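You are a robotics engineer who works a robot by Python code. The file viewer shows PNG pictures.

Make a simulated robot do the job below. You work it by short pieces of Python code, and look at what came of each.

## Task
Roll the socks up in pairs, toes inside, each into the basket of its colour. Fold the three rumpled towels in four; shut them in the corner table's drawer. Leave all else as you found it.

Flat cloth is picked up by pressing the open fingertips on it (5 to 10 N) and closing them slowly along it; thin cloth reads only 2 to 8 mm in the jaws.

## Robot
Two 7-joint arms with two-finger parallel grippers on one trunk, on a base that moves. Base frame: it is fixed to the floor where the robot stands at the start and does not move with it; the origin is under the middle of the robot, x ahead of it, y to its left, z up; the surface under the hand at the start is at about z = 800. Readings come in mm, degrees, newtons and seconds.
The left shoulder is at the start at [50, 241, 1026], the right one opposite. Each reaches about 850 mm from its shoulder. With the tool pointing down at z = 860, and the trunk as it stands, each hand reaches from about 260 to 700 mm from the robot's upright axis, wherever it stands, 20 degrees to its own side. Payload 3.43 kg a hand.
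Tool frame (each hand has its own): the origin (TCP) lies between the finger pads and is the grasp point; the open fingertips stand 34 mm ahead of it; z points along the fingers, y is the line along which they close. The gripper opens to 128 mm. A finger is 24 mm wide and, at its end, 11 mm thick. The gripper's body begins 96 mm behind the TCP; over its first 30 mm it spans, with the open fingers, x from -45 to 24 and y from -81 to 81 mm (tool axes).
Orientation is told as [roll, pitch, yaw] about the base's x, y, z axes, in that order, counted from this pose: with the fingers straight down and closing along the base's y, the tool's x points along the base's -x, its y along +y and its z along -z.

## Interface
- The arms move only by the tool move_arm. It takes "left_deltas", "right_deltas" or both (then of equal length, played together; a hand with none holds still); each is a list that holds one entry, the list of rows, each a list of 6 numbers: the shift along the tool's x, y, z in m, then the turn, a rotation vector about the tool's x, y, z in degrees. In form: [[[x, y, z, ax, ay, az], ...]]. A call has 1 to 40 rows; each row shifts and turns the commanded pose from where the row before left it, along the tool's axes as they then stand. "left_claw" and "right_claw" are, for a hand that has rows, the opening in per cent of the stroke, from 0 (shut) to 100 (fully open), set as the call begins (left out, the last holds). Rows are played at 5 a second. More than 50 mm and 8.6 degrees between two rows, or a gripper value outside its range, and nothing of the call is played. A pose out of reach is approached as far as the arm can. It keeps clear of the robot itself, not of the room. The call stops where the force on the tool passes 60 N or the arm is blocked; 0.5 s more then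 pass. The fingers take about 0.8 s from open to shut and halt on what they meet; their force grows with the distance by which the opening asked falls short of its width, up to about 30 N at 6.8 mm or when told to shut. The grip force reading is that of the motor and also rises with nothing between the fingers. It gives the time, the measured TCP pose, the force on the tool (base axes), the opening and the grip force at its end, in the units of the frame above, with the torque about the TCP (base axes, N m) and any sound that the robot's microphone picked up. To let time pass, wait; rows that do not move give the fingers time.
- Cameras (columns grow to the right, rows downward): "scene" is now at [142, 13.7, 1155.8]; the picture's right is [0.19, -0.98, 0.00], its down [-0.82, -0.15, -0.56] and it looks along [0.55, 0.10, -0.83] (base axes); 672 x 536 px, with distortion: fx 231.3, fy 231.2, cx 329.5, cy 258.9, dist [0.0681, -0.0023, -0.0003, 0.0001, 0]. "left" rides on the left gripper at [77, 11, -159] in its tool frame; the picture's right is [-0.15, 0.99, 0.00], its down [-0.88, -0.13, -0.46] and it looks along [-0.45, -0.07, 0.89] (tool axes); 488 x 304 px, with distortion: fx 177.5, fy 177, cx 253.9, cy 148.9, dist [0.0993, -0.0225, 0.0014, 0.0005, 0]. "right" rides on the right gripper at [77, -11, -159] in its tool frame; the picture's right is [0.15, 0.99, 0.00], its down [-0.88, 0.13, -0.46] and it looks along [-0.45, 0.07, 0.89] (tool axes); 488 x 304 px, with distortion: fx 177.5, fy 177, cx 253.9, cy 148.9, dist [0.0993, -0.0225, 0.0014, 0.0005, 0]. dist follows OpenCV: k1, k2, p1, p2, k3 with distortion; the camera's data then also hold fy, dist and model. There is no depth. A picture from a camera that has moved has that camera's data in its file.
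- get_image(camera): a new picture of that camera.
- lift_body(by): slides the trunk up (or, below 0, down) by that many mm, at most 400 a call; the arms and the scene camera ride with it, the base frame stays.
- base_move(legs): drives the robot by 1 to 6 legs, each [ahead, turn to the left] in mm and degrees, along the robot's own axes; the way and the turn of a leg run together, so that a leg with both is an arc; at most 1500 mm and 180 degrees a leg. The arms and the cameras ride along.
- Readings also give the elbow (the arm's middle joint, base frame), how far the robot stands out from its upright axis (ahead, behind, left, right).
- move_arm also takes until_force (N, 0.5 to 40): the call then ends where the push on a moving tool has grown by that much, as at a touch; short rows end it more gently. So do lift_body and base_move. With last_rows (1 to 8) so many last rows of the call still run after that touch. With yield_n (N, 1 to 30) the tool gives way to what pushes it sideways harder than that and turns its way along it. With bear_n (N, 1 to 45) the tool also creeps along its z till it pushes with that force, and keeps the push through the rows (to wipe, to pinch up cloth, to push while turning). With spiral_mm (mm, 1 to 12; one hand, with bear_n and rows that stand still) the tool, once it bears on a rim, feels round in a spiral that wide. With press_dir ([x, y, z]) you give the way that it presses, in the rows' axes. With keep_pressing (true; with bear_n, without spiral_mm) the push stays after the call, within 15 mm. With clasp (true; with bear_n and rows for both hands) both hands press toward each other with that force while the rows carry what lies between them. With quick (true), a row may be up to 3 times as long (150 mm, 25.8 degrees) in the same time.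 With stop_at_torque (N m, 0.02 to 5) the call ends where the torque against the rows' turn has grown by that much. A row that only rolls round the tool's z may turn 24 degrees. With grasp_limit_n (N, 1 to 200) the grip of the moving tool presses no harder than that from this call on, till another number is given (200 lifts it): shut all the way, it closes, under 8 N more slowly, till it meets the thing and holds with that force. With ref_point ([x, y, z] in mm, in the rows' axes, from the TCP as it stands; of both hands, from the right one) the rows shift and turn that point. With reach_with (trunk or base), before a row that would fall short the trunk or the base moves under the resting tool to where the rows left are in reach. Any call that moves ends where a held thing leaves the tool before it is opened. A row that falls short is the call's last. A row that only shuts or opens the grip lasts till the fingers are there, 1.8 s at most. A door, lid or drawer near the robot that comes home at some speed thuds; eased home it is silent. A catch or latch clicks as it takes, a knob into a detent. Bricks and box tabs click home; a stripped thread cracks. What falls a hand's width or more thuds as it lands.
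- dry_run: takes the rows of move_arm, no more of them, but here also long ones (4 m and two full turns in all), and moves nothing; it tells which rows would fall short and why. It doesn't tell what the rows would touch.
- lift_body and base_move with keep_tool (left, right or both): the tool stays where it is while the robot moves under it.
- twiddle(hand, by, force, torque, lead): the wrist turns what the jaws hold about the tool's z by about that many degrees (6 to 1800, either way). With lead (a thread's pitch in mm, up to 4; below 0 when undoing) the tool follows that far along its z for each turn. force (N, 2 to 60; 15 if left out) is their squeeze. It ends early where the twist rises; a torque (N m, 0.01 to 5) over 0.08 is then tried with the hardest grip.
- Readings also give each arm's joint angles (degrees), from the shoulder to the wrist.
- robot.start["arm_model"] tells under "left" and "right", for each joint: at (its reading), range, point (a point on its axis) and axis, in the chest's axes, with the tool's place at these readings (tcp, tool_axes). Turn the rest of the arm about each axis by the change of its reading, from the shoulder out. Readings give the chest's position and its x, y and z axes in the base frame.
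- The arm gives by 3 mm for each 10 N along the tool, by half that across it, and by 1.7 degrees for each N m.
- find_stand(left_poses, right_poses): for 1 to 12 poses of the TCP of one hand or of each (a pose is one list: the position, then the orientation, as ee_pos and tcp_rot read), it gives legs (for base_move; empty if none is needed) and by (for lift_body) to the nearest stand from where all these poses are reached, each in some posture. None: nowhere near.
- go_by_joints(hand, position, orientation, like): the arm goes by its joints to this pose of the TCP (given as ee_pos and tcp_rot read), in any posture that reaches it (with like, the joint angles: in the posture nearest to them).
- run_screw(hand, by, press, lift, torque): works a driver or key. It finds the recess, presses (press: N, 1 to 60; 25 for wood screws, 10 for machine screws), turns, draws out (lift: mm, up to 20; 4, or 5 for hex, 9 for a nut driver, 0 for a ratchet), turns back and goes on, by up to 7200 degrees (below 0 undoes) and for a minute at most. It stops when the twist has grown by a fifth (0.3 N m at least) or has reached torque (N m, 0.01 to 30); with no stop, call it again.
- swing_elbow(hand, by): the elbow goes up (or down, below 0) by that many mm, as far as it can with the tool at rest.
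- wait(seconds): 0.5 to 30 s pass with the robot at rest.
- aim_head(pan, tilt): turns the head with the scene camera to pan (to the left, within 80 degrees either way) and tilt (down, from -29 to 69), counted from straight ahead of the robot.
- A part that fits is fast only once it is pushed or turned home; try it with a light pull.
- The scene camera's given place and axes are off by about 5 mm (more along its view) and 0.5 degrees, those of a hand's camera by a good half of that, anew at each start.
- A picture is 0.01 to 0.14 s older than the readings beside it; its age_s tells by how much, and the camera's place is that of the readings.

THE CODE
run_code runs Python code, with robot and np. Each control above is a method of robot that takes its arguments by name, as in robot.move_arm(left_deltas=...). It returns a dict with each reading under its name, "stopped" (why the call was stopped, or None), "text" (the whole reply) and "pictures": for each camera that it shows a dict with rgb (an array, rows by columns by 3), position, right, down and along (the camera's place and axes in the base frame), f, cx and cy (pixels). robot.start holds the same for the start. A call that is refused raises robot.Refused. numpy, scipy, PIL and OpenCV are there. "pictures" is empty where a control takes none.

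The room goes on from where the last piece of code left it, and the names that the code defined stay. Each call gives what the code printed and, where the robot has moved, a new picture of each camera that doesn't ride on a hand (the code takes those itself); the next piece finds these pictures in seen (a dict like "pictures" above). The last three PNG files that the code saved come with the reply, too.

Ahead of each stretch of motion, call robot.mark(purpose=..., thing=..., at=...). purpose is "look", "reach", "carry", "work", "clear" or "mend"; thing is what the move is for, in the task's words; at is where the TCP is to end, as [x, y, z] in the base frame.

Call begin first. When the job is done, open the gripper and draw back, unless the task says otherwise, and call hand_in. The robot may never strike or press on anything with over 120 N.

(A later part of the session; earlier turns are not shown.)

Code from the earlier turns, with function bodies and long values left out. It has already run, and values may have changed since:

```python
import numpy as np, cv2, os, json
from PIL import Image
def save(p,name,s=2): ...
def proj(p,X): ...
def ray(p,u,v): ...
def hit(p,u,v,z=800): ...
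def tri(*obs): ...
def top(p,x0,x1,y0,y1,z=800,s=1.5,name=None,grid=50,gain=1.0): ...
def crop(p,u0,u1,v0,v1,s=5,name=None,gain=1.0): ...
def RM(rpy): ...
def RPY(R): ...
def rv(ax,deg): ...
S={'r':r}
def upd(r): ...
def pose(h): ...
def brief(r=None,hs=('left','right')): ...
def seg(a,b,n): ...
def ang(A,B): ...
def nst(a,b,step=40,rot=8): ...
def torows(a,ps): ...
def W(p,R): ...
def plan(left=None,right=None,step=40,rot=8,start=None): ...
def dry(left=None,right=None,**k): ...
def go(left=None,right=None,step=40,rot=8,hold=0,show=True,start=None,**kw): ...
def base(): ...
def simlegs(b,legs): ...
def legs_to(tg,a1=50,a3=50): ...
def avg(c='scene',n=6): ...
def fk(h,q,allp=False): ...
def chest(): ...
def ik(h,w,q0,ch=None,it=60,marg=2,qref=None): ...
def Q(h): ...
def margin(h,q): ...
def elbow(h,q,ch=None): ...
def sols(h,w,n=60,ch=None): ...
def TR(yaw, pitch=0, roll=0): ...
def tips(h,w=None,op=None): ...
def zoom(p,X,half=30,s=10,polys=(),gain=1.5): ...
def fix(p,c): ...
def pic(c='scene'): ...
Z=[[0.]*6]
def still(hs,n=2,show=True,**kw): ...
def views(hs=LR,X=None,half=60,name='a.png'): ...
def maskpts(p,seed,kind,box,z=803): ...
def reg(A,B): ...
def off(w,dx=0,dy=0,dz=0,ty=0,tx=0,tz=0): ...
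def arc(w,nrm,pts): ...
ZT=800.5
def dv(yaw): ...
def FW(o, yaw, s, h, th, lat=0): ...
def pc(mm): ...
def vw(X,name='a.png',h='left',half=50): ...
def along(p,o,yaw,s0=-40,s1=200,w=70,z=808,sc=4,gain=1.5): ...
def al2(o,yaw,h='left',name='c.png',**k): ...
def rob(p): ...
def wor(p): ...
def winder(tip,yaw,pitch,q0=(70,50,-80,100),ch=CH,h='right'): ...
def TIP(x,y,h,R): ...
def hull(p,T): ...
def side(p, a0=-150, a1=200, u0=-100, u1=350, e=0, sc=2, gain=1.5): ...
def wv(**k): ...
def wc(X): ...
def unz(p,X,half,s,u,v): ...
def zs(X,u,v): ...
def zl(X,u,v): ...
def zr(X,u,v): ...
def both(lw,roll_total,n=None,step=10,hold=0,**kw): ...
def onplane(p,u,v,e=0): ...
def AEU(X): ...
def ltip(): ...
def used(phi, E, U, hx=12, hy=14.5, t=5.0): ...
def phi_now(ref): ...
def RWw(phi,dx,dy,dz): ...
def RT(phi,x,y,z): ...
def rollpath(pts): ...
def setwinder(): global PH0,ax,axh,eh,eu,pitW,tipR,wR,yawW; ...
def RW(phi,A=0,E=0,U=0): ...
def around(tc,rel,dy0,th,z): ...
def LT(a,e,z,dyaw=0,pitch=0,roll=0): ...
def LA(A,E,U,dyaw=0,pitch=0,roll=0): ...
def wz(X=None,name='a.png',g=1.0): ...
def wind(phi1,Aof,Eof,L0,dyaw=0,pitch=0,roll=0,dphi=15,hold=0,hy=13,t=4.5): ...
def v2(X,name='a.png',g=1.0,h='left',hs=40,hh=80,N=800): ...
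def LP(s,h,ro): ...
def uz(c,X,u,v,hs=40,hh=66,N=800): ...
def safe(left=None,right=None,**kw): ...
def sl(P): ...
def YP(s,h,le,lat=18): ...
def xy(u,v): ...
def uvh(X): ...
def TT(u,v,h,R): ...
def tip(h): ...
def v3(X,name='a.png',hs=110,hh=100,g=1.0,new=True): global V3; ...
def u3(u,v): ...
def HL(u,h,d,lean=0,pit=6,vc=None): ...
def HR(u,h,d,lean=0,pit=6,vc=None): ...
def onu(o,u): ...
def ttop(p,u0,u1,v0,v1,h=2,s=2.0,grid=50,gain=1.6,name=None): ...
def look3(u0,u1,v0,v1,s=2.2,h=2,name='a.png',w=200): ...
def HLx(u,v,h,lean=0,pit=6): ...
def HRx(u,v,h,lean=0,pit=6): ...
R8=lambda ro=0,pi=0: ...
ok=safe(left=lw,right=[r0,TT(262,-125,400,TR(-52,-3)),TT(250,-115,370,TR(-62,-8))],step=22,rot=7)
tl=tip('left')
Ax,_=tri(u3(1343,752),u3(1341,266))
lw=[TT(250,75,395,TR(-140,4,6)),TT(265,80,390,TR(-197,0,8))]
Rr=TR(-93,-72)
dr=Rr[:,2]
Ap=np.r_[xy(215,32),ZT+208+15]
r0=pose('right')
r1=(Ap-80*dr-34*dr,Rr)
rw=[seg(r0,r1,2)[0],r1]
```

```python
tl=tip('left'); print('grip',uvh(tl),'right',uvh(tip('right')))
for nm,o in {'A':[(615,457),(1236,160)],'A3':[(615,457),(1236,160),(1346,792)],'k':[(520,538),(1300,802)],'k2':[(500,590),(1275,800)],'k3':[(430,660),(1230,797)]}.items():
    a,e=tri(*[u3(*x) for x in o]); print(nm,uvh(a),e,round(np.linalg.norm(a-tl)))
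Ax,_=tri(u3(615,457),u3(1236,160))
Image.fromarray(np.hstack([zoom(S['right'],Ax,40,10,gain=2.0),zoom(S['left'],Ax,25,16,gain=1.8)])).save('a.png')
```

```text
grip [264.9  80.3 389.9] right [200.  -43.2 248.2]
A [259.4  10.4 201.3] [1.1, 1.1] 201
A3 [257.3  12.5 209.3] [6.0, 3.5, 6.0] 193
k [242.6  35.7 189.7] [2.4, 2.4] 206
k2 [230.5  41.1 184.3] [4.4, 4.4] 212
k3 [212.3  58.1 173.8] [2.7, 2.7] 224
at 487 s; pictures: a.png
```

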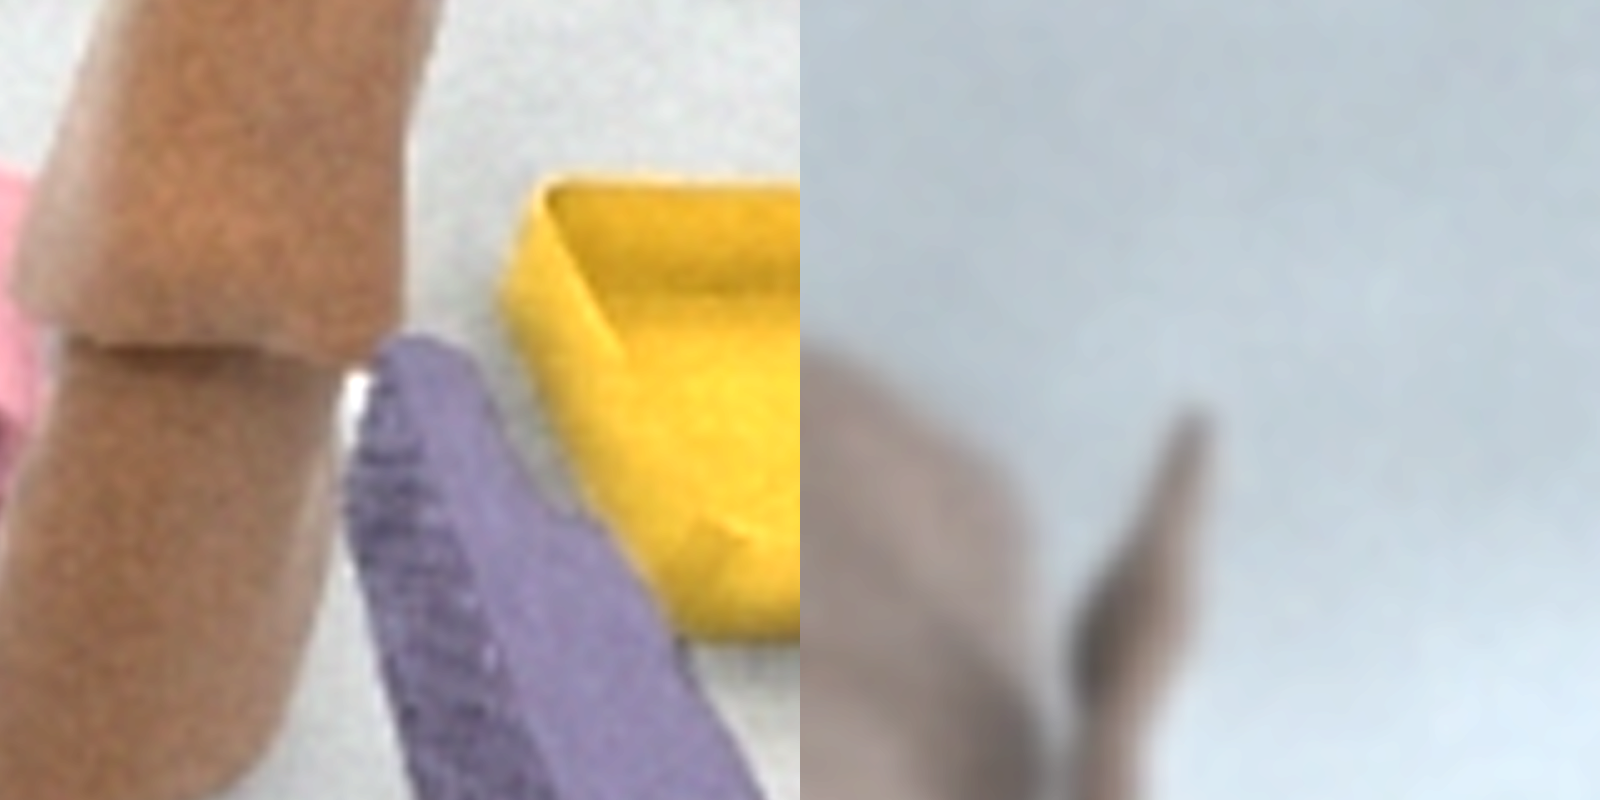

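```python
Ax=np.r_[xy(259,11),ZT+202]
Rr=TR(-60,-68); dr=Rr[:,2]
tg=Ax+27*dr+15*Rr[:,0]-3*Rr[:,1]
robot.mark(purpose='reach',thing='brown towel, second corner',at=(tg-34*dr).round().tolist())
safe(right=[(tg-(34+50)*dr,Rr)],step=18,right_claw=pc(38),hold=1)
v3(Ax,hs=50,hh=50)
```

```text
t 488.3 stopped None
  right [730.6, 237.4, 1038.1] [-0.5, 68.3, -60.2] F [-3.9, 1.3, 2.4] open 37.8 g 0.1 q [85.6, 24.6, -86.1, 58.5, -26.5, 79.0, -85.7] elb [605.0, -138.0, 1129.0]
  >> right joints allow a turn about the tool's z of: [280.0, -90.0]
at 489 s; pictures: scene, a.png
```

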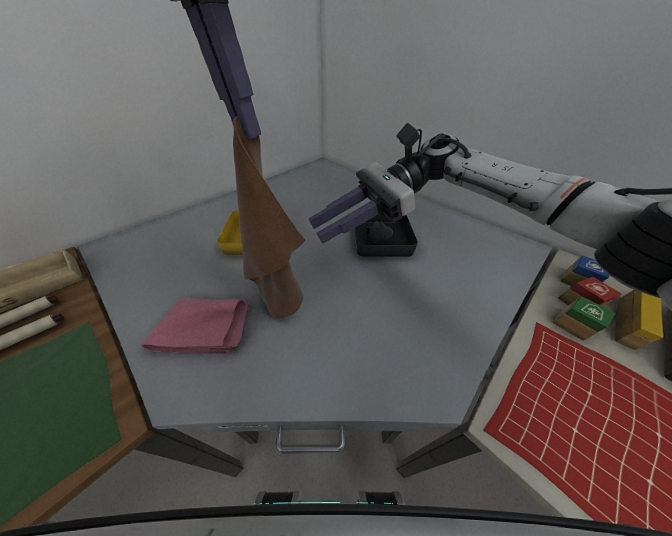

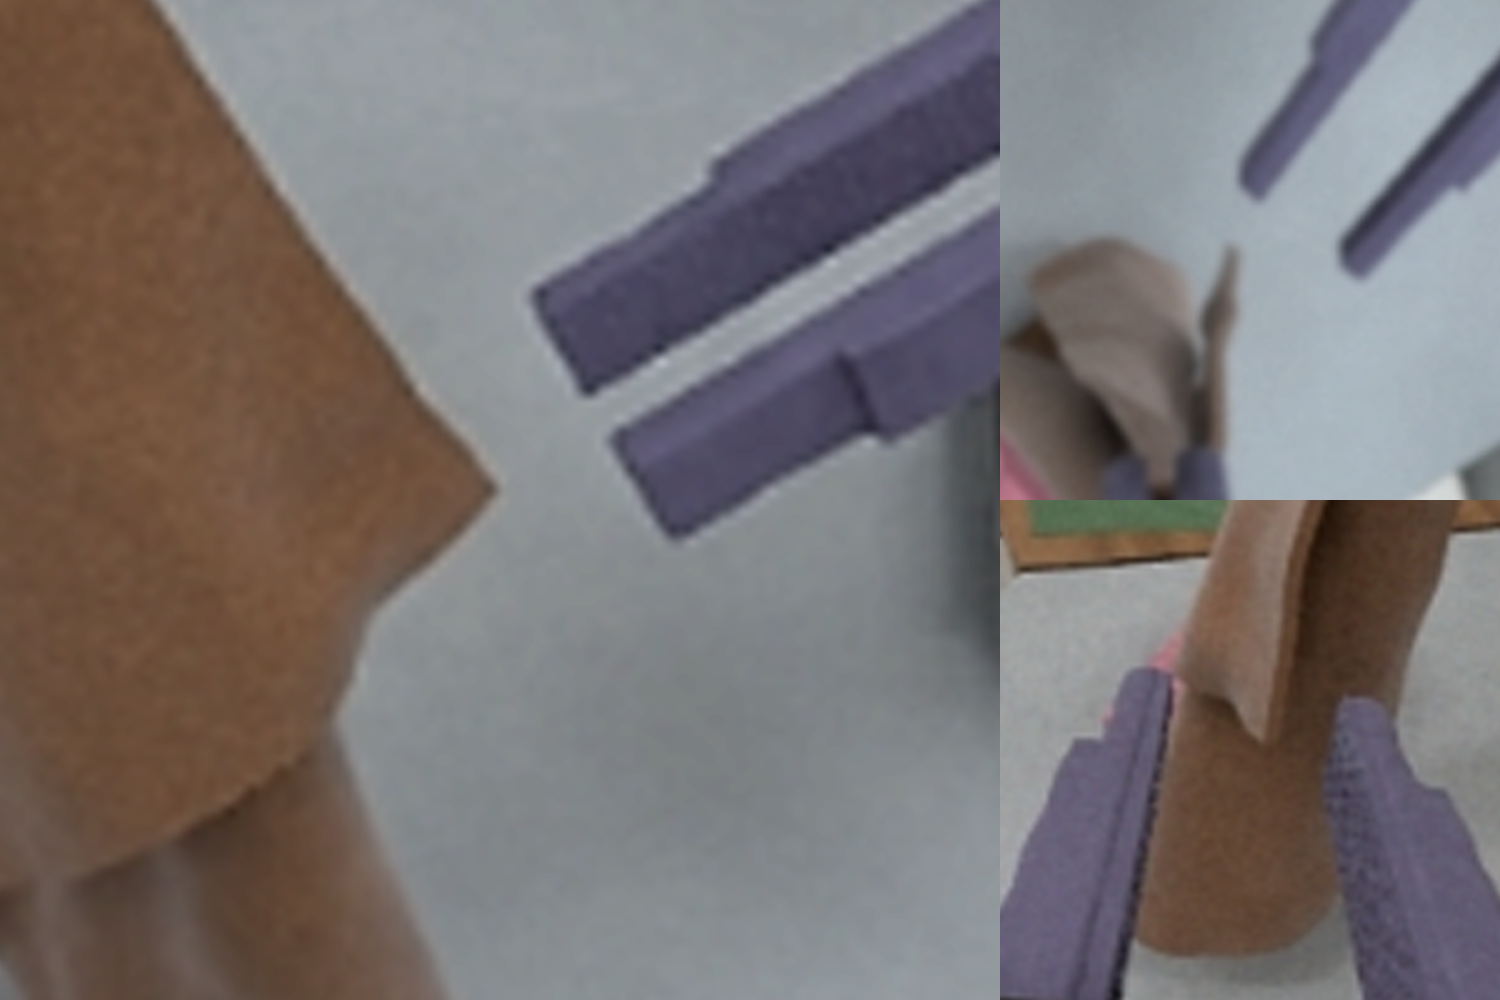

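```python
a,e=tri(u3(498,489),u3(1266,741),u3(1233,245)); w=pose('right'); t=w[1].T@(a-w[0]); print(t.round(1),e)
go(right=[off(w,tx=t[0]+14,ty=t[1]-3,tz=t[2]+27-34)],step=14,show=False,hold=1)
still(['right'],3,right_claw=0,grasp_limit_n=200)
v3(Ax,hs=50,hh=50); print(np.linalg.norm(tip('left')-tip('right')))
```

```text
[-13.6   9.2  57.3] [2.3, 2.9, 3.3]
t 492.6 stopped None
  right [713.3, 281.9, 1019.4] [-0.5, 68.2, -60.3] F [-3.1, 0.6, 1.9] open 3.1 g 29.9 q [84.9, 20.8, -88.8, 60.7, -25.8, 72.2, -85.7] elb [609.0, -118.1, 1123.0]
  >> right joints allow a turn about the tool's z of: [280.0, -100.0]
188.20573654771874
at 493 s; pictures: scene, a.png
```

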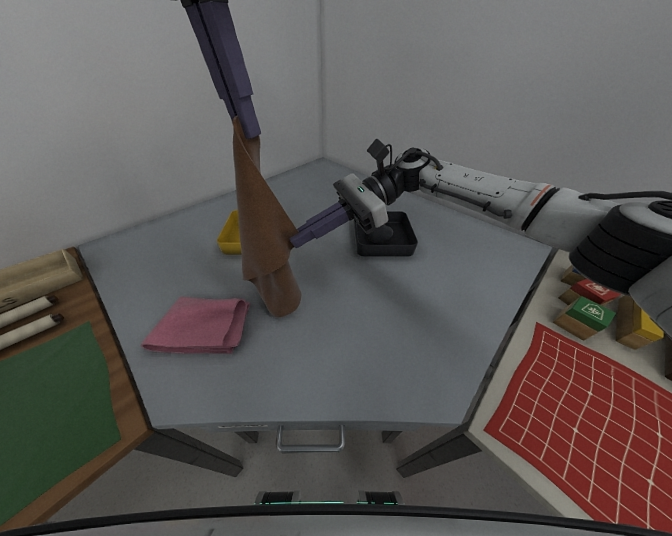

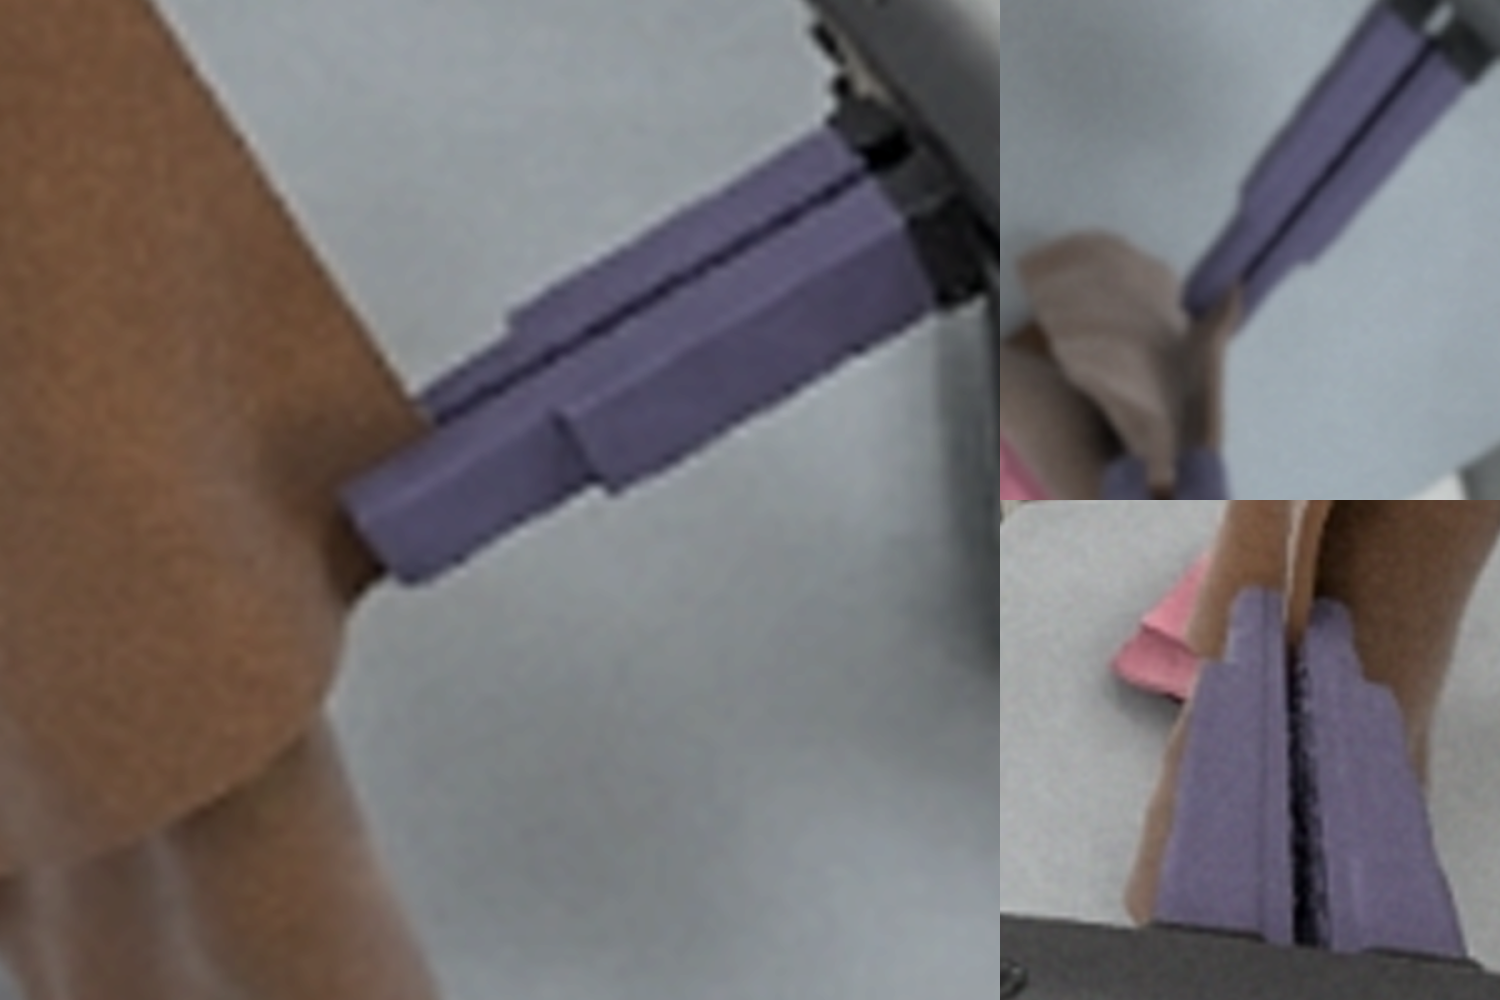

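```python
VC=-45
def HRx(u,v,h,lean=0,pit=6): return TT(u,v,h,TR(-81.8,-pit,lean))
def HH(u,h,d,lean=0,pit=6,vc=None):
    vc=VC if vc is None else vc
    return HLx(u,vc+d/2,h,lean,pit),HRx(u,vc-d/2,h,lean,pit)
a,b=HH(230,375,198,0,8)
lw=[TT(250,70,385,TR(-140,4,6)),a]; rw=[TT(250,-70,275,TR(-70,-42)),b]
robot.mark(purpose='work',thing='brown towel: spread it by two corners',at=a[0].round().tolist())
if safe(left=lw,right=rw,step=22,rot=7,hold=3):
    upd(robot.wait(seconds=1.5))
    v3(np.r_[xy(230,VC),1020],hs=150,hh=130)
```

```text
t 497.9 stopped None
  left [674.1, 322.8, 1209.6] [0.2, -8.2, -81.8] F [-0.9, -0.3, 0.9] open 2.8 g 29.8 q [136.8, 18.8, -111.5, 67.9, 137.7, -97.2, -43.6] elb [429.0, 519.0, 1361.0]
  right [702.8, 117.7, 1209.5] [0.0, 7.7, -81.9] F [0.2, -0.5, -1.2] open 3.1 g 30.0 q [133.3, 22.5, -104.8, 69.5, -48.3, 100.9, -41.4] elb [533.0, -138.0, 1346.0]
  >> left joints allow a turn about the tool's z of: [140.0, -230.0] | right joints allow a turn about the tool's z of: [230.0, -140.0]
at 500 s; pictures: scene, a.png
```

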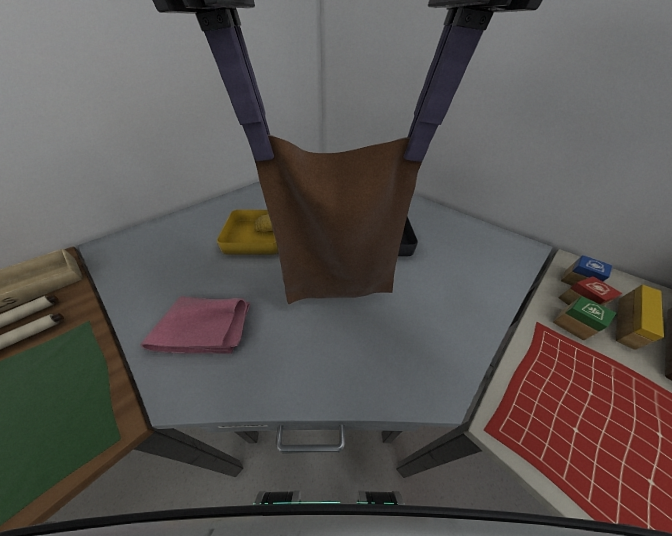

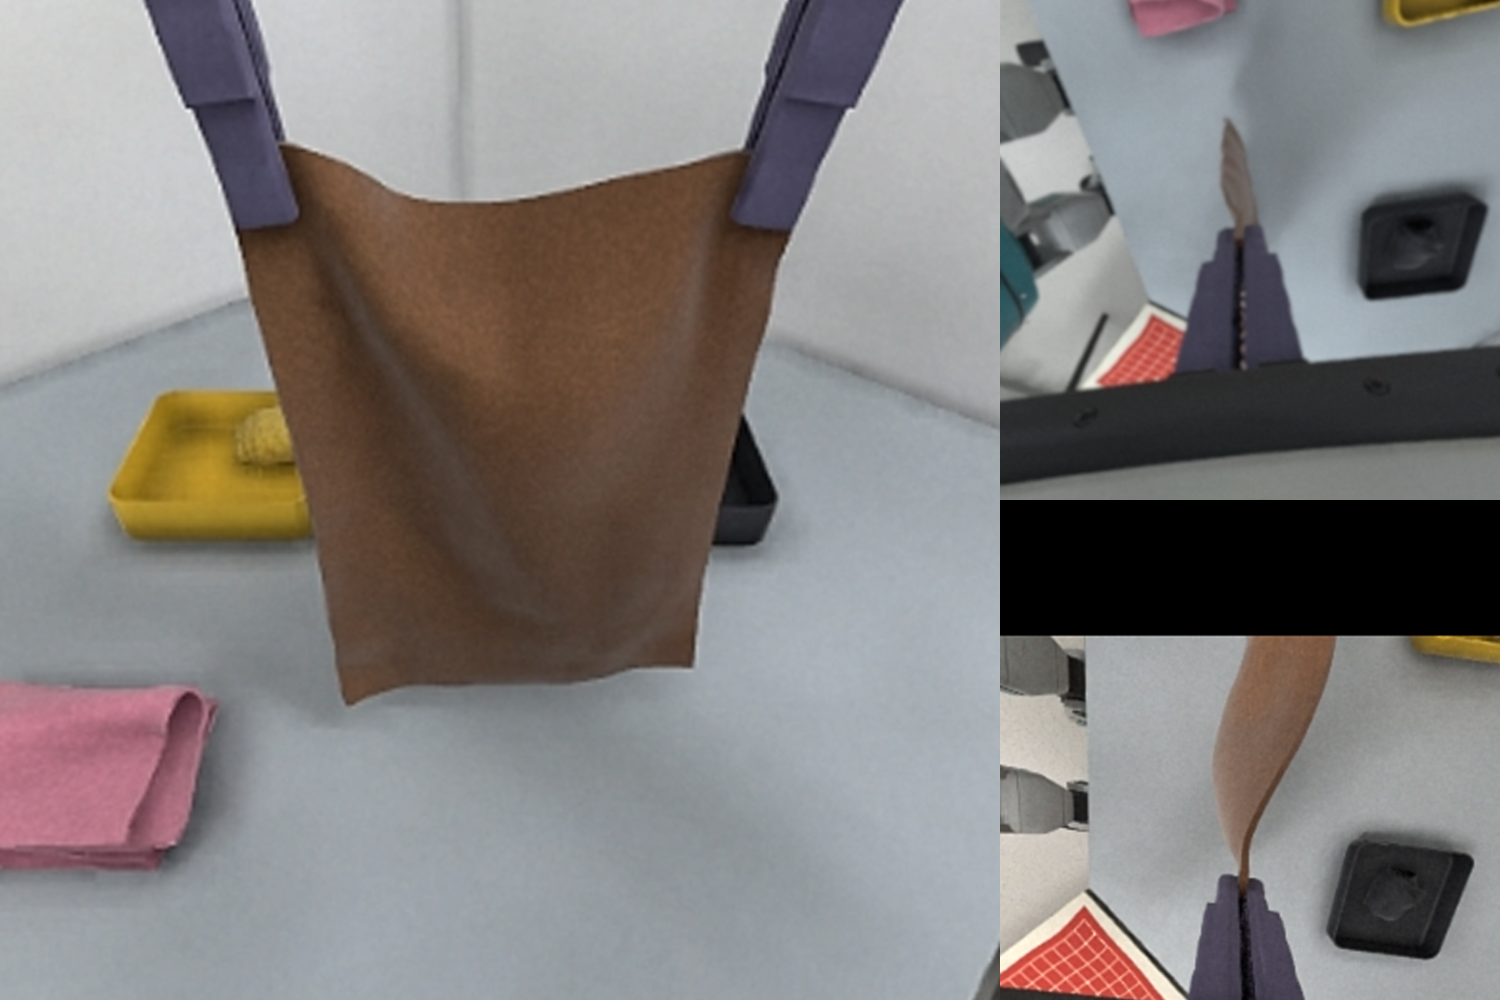

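```python
for uv in[(348,705),(694,667),(520,683),(290,143),(745,152),(238,235),(785,235)]: print(uv,onu(u3(*uv),230))
print(uvh(tri(u3(348,705),u3(1227,117))[0]))
print(uvh(tip('left')),uvh(tip('right')))
```

```text
(348, 705) [230.   61.   26.7]
(694, 667) [ 230.  -178.1   72.5]
(520, 683) [230.  -61.6  53.4]
(290, 143) [230.   37.  394.6]
(745, 152) [ 230.  -134.   391.3]
(238, 235) [230.   64.4 360.7]
(785, 235) [ 230.  -157.9  360.5]
[220.1  60.4  39.2]
[230.   53.9 375.4] [ 229.  -143.8  375.2]
at 500 s; pictures: none, as the robot has not moved
```

```python
def HH(u,h,d,lean=0,pl=6,pr=6,vc=None):
    vc=VC if vc is None else vc
    return HLx(u,vc+d/2,h,lean,pl),HRx(u,vc-d/2,h,lean,pr)
VC=-222; D_=208
P1=[HH(150,360,D_,0,12,6,-150),HH(92,338,D_,0,14,4)]
P2=[HH(u,h,D_,0,pl,3) for u,h,pl in[(108,312,14),(165,280,14),(245,225,16),(335,148,20)]]
P3=[HH(u,h,D_,l,pl,2) for u,h,l,pl in[(280,135,5,15),(205,95,12,10),(155,45,18,8),(142,19,20,6)]]
print(robot.dry_run(**plan([p[0] for p in P1+P2+P3],[p[1] for p in P1+P2+P3],step=70))['text'])
robot.mark(purpose='work',thing='brown towel: lay it flat and fold it in half',at=P3[-1][1][0].round().tolist())
if safe(left=[p[0] for p in P1],right=[p[1] for p in P1],step=[20,14],hold=4):
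    safe(left=[p[0] for p in P2],right=[p[1] for p in P2],step=16,hold=1)
    look3(60,340,-420,-20)
```

```text
every row is in reach
t 503.2 stopped None
  left [562.6, 135.7, 1171.4] [-0.2, -13.8, -81.4] F [-0.7, 0.5, 1.8] open 2.8 g 30.3 q [138.4, 9.0, -98.5, 89.3, 140.8, -78.1, -12.8] elb [435.0, 466.0, 1378.0]
  right [592.2, -80.3, 1170.6] [0.0, 4.4, -81.9] F [0.0, 0.6, 0.2] open 3.1 g 30.3 q [146.9, 62.3, -108.3, 108.3, -51.4, 109.2, -39.6] elb [434.0, -319.0, 1280.0]
  >> left joints allow a turn about the tool's z of: [180.0, -200.0] | right joints allow a turn about the tool's z of: [220.0, -130.0]
t 508.4 stopped None
  left [801.3, 173.9, 979.9] [0.2, -20.0, -81.8] F [-0.2, -0.3, 1.9] open 2.8 g 30.2 q [103.8, -3.0, -109.8, 44.9, 129.0, -72.0, -48.4] elb [536.0, 416.0, 1215.0]
  right [833.8, -45.1, 983.2] [0.1, 3.1, -81.7] F [-0.3, 0.4, 0.1] open 3.1 g 30.0 q [110.9, 36.4, -115.5, 64.7, -66.7, 84.7, -66.3] elb [571.0, -202.0, 1233.0]
  >> left joints allow a turn about the tool's z of: [120.0, -230.0] | right joints allow a turn about the tool's z of: [240.0, -100.0]
at 508 s; pictures: scene, a.png
```

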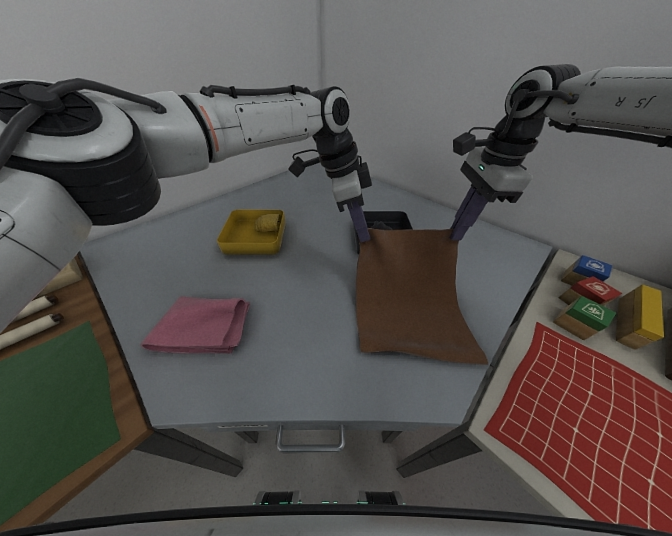

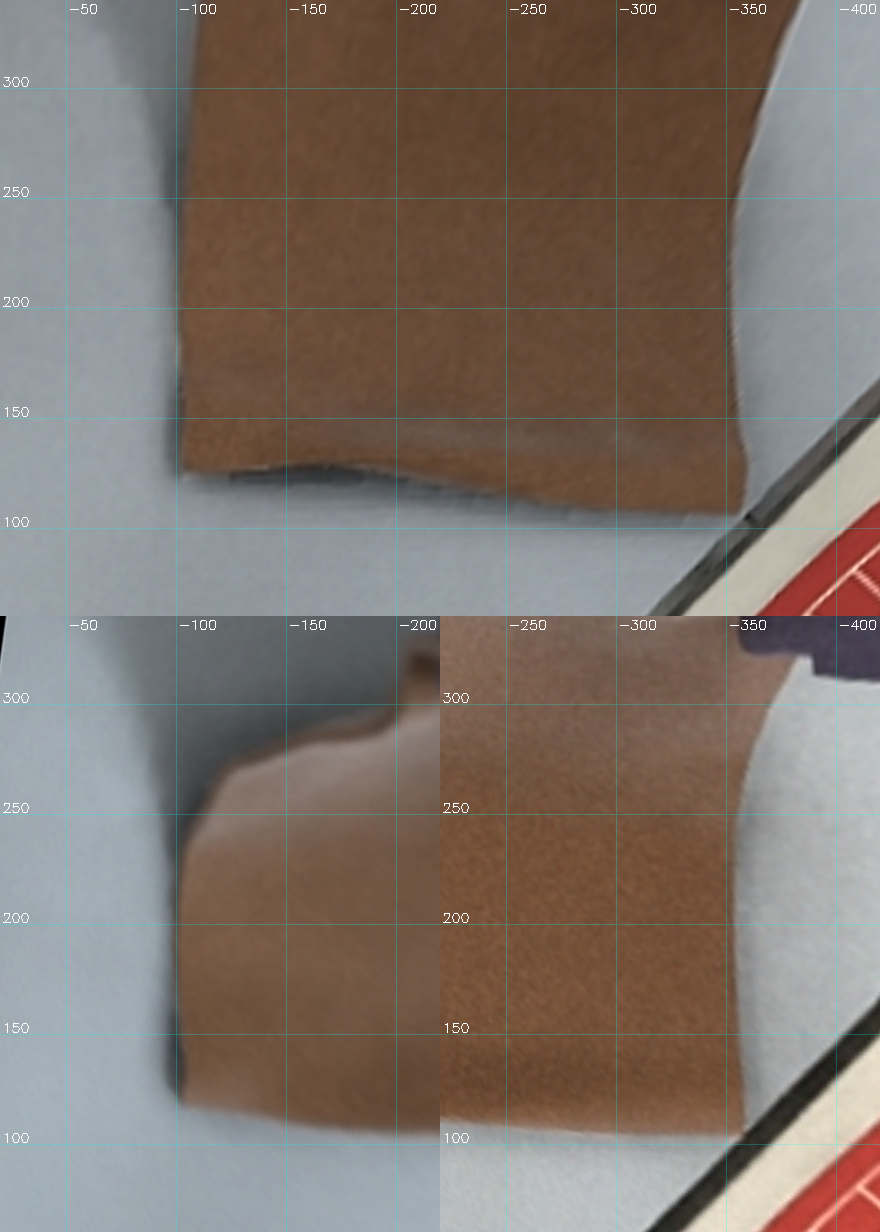

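```python
lw=[HLx(280,-118,138,5,15),HLx(205,-117,98,12,10),HLx(155,-117,48,19,7),HLx(141,-117,24,22,4)]
rw=[HRx(276,-332,138,5,3),HRx(195,-336,98,12,2),HRx(139,-339,48,17,2),HRx(124,-340,24,19,2)]
safe(left=lw,right=rw,step=[17,17,14,9],hold=1)
look3(60,340,-420,-20); Image.fromarray(zoom(S['scene'],np.r_[xy(190,-230),810],90,6,gain=2)[200:900]).save('b.png')
```

```text
t 513.0 stopped None
  left [598.0, 137.2, 856.7] [21.9, -4.2, -82.0] F [-0.9, -2.8, 1.6] open 2.8 g 29.9 q [118.7, -13.3, -124.5, 108.2, 82.1, -50.4, 34.0] elb [510.0, 360.0, 1281.0]
  right [615.5, -89.3, 856.5] [18.9, 2.0, -82.0] F [0.5, 1.8, 1.3] open 2.8 g 30.4 q [107.9, 82.8, -125.9, 139.2, -118.9, 65.4, -26.8] elb [403.0, -364.0, 1154.0]
  >> left joints allow a turn about the tool's z of: [50.0, -140.0] | right joints allow a turn about the tool's z of: [200.0, -140.0]
at 513 s; pictures: scene, a.png, b.png
```

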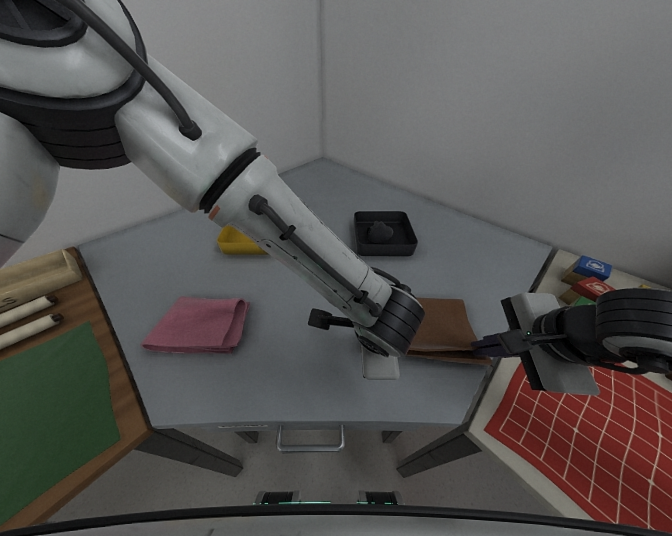

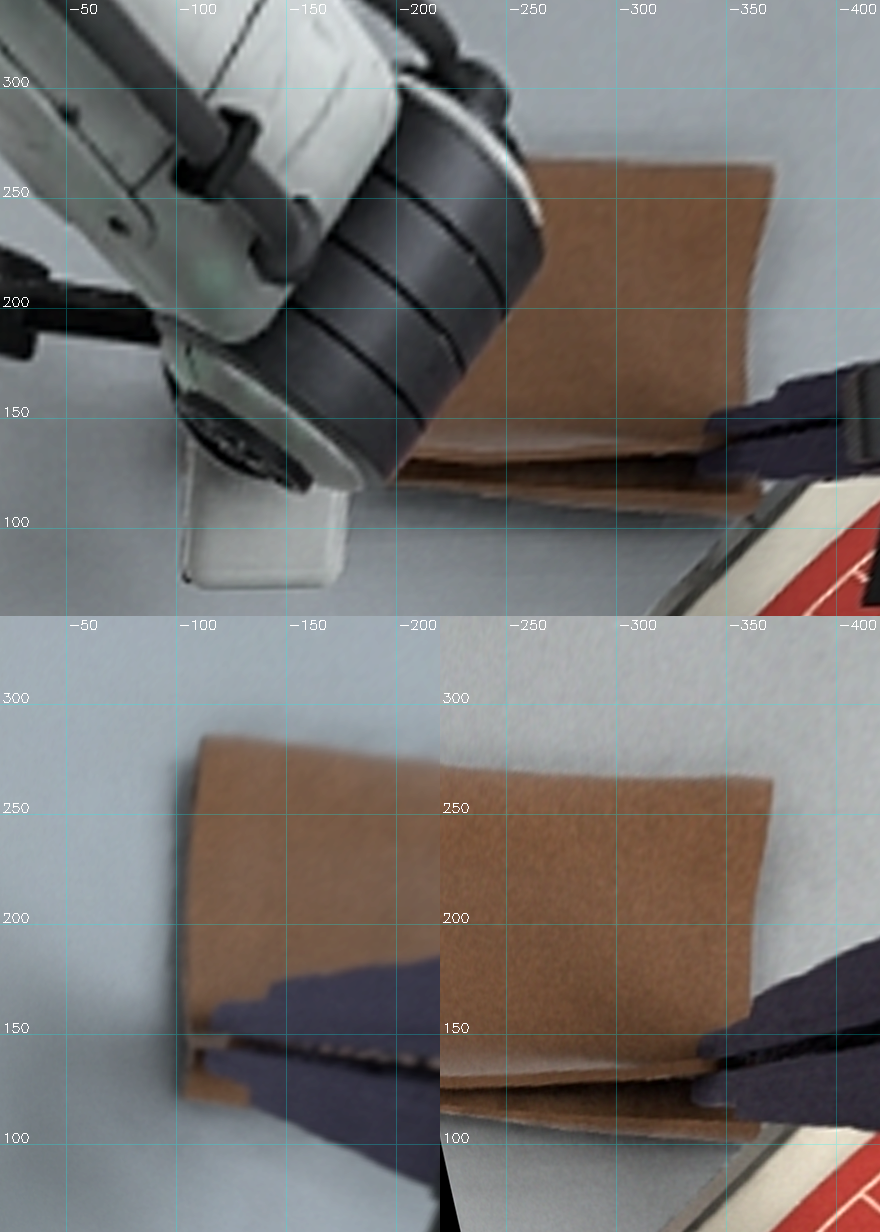

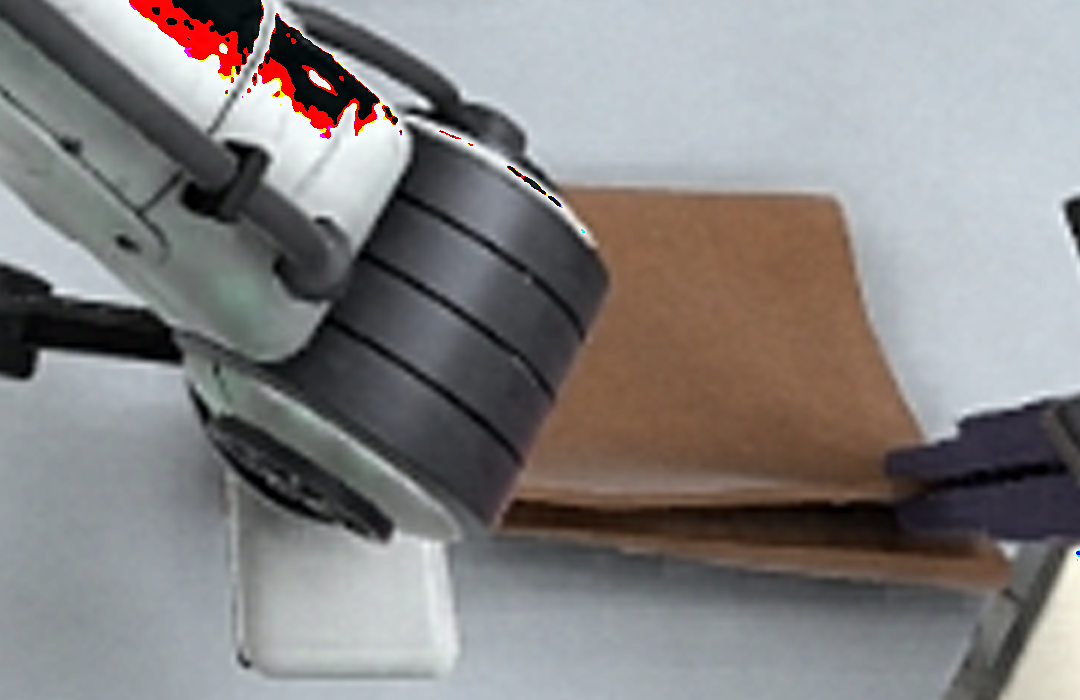

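```python
robot.mark(purpose='clear',thing='brown towel, folded in half',at=HRx(160,-370,90,5)[0].round().tolist())
go(left=[HLx(139,-117,24,22,4)],right=[HRx(122,-340,24,19,2)],left_claw=pc(26),right_claw=pc(26),grasp_limit_n=200,hold=2,show=False)
go(left=[HLx(135,-97,25,22,4),HLx(132,-76,32,20,4),HLx(150,-20,100,10,6),HLx(160,120,150,5,6)],
   right=[HRx(119,-360,25,19,2),HRx(118,-381,32,16,2),HRx(150,-365,95,6,0),TT(195,-220,95,TR(-45,0,0))],step=[9,12,24,32],rot=8)
look3(60,340,-420,-20)
```

```text
t 517.4 stopped None
  left [591.4, 377.2, 984.1] [5.2, -6.1, -82.0] F [-0.2, -1.1, 0.7] open 26.0 g 0.1 q [128.1, 43.9, -120.8, 119.9, 109.9, -67.7, -23.5] elb [393.0, 635.0, 1286.0]
  right [677.7, 42.5, 929.5] [-0.2, -0.4, -44.8] F [-0.6, -0.3, -0.2] open 26.0 g 0.1 q [107.0, 42.4, -108.1, 107.9, -80.3, 80.5, -64.1] elb [562.0, -229.0, 1214.0]
  >> left joints allow a turn about the tool's z of: [150.0, -210.0] | right joints allow a turn about the tool's z of: [250.0, -100.0]
at 517 s; pictures: scene, a.png
```

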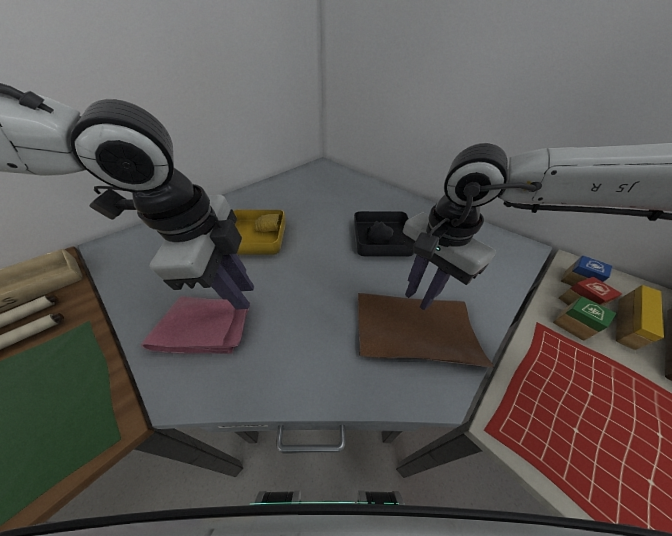

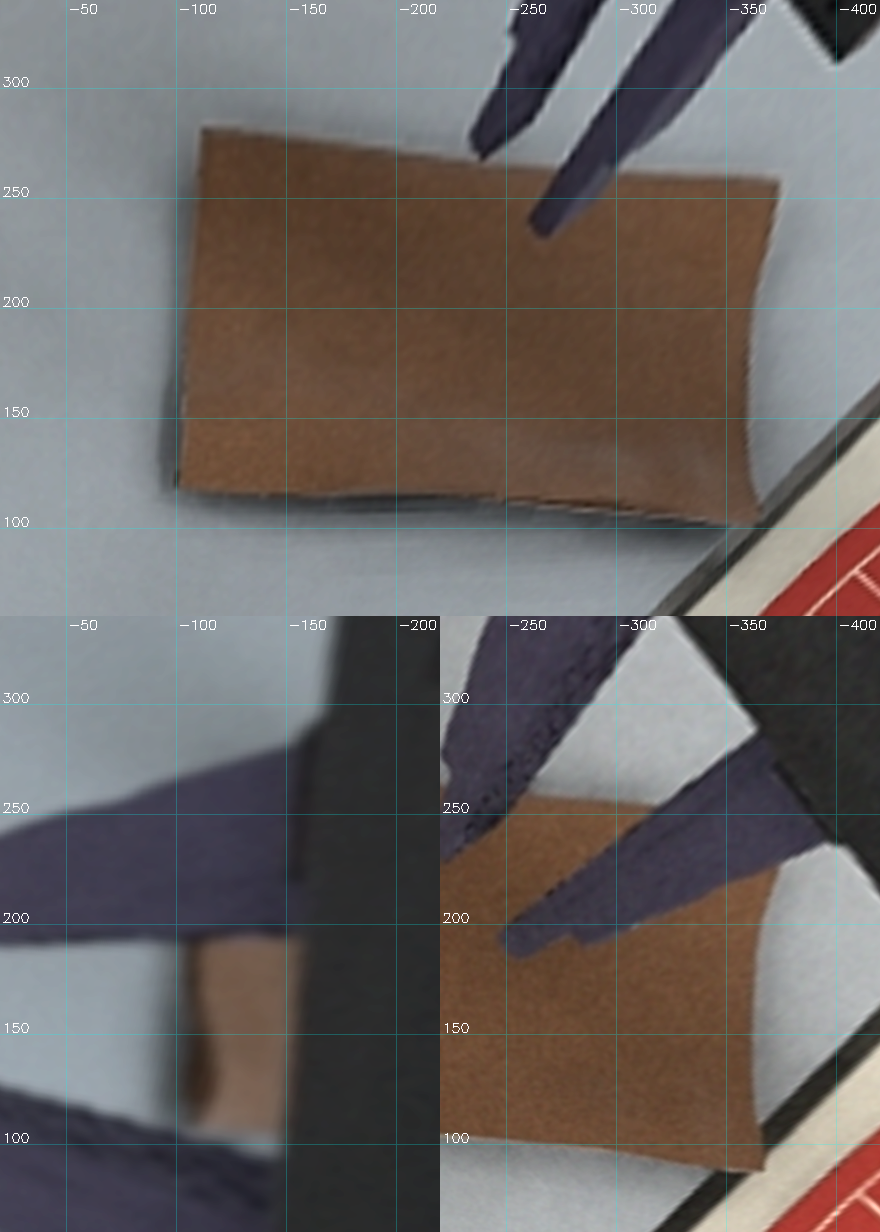

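```python
Rp=TR(5,0,-5)
robot.mark(purpose='reach',thing='brown towel, left edge',at=TT(186,-120,6,Rp)[0].round().tolist())
safe(right=[TT(188,-140,55,TR(-10,0,-3)),TT(186,-120,28,Rp)],step=[24,16],rot=8,right_claw=pc(50),show=False)
q=avg('right',3); Image.fromarray(ttop(q,90,290,-200,-40,h=4,s=4,grid=20)).save('b.png')
print(uvh(tip('right')))
```

```text
[ 186.5 -119.5   28.5]
at 520 s; pictures: scene, b.png
```

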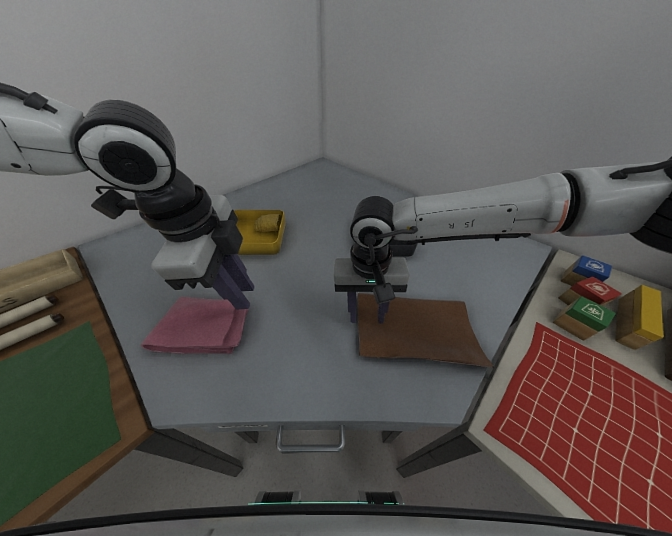

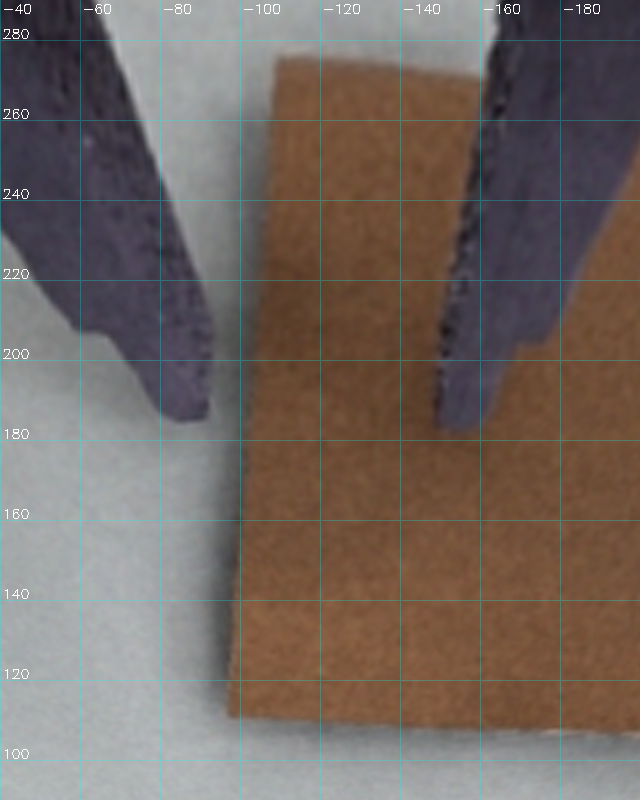

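```python
go(right=[TT(186,-120,8,Rp)],step=10,show=False)
still(['right'],4,bear_n=8,grasp_limit_n=26); print(uvh(tip('right')))
q=pic('right')
r=upd(robot.move_arm(right_deltas=[Z*3+[[0,0,0,.5,0,0]]*8],right_claw=0,ref_point=[0,0,34])); brief(r,['right']); print(uvh(tip('right')))
q2=pic('right')
Image.fromarray(np.hstack([crop(x,184,324,70,170,5.5,gain=1.8) for x in(q,q2)])).save('b.png')
```

```text
t 521.8 stopped None
  right [656.2, 142.7, 837.4] [-5.5, -0.1, 5.0] F [-0.6, 0.5, 7.2] open 49.9 g 0.0 q [95.3, 20.3, -110.5, 98.3, -88.6, 76.2, -99.8] elb [610.0, -116.0, 1170.0]
  >> right joints allow a turn about the tool's z of: [270.0, -70.0]
[ 186.3 -120.3    3.1]
t 525.8 stopped None
  right [656.4, 145.1, 838.5] [-9.4, -0.3, 5.1] F [0.2, -1.9, 10.5] open 6.8 g 24.0 q [95.7, 16.8, -111.1, 95.9, -88.1, 79.3, -98.8] elb [612.0, -97.0, 1172.0]
  >> right joints allow a turn about the tool's z of: [270.0, -70.0]
[ 186.8 -120.3    4.5]
at 526 s; pictures: scene, b.png
```

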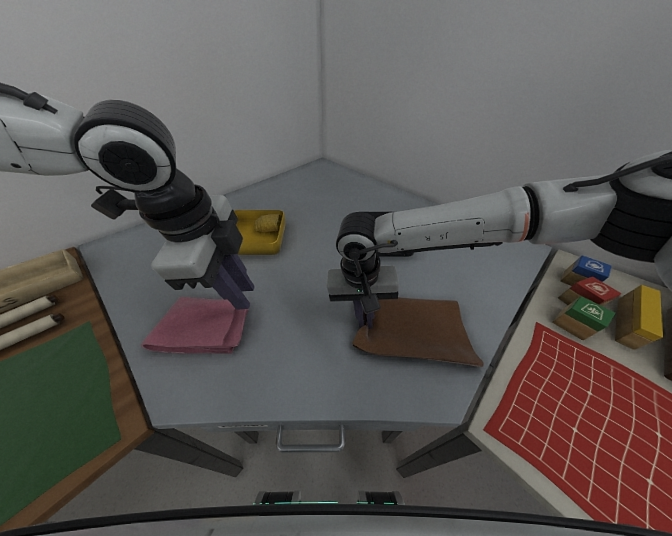

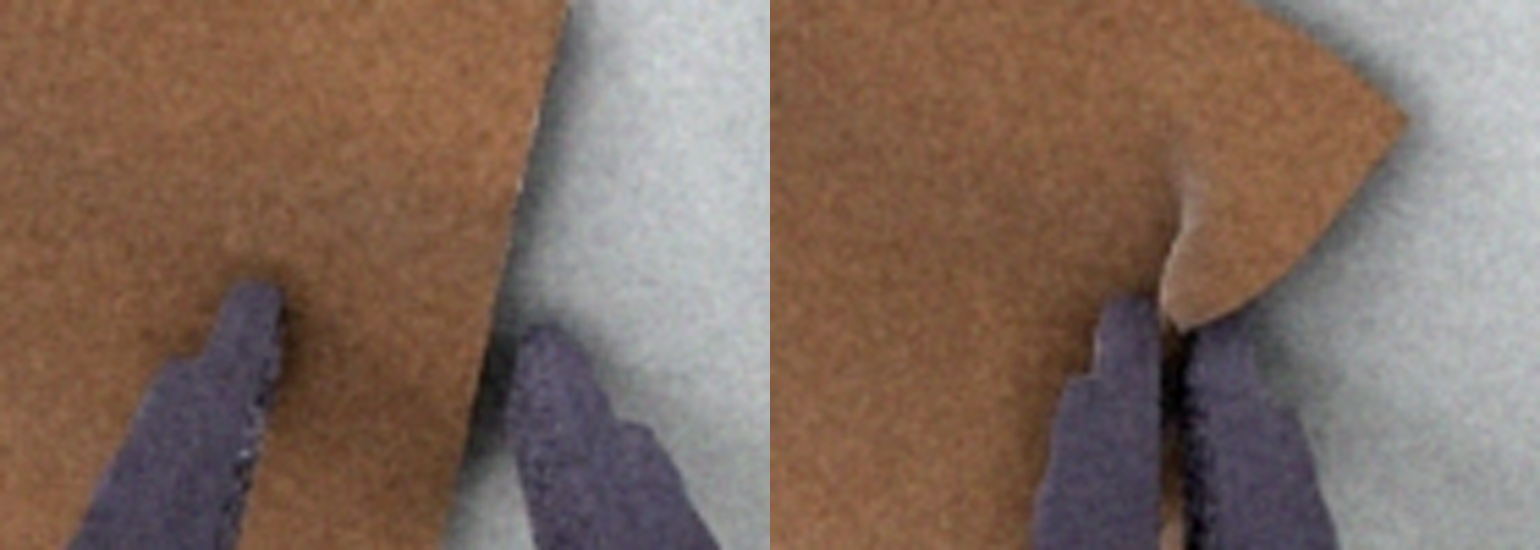

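```python
R5=lambda ro=0,pi=0: TR(5,pi,ro)
robot.mark(purpose='work',thing='brown towel: second fold',at=TT(178,-312,28,R5(50))[0].round().tolist())
safe(right=[TT(186,-123,30,R5(-6)),TT(185,-140,66,R5(3)),TT(184,-170,95,R5(14))],step=13,hold=1)
v3(np.r_[xy(185,-200),850],hs=65,hh=90); print(uvh(tip('right')))
```

```text
t 528.5 stopped None
  right [662.2, 80.1, 923.5] [14.4, 0.1, 5.0] F [-0.8, 1.1, -1.0] open 5.0 g 24.5 q [99.1, 48.3, -100.5, 111.7, -79.6, 71.3, -115.3] elb [551.0, -254.0, 1180.0]
  >> right joints allow a turn about the tool's z of: [300.0, -50.0]
[ 183.8 -171.5   90.1]
at 529 s; pictures: scene, a.png
```

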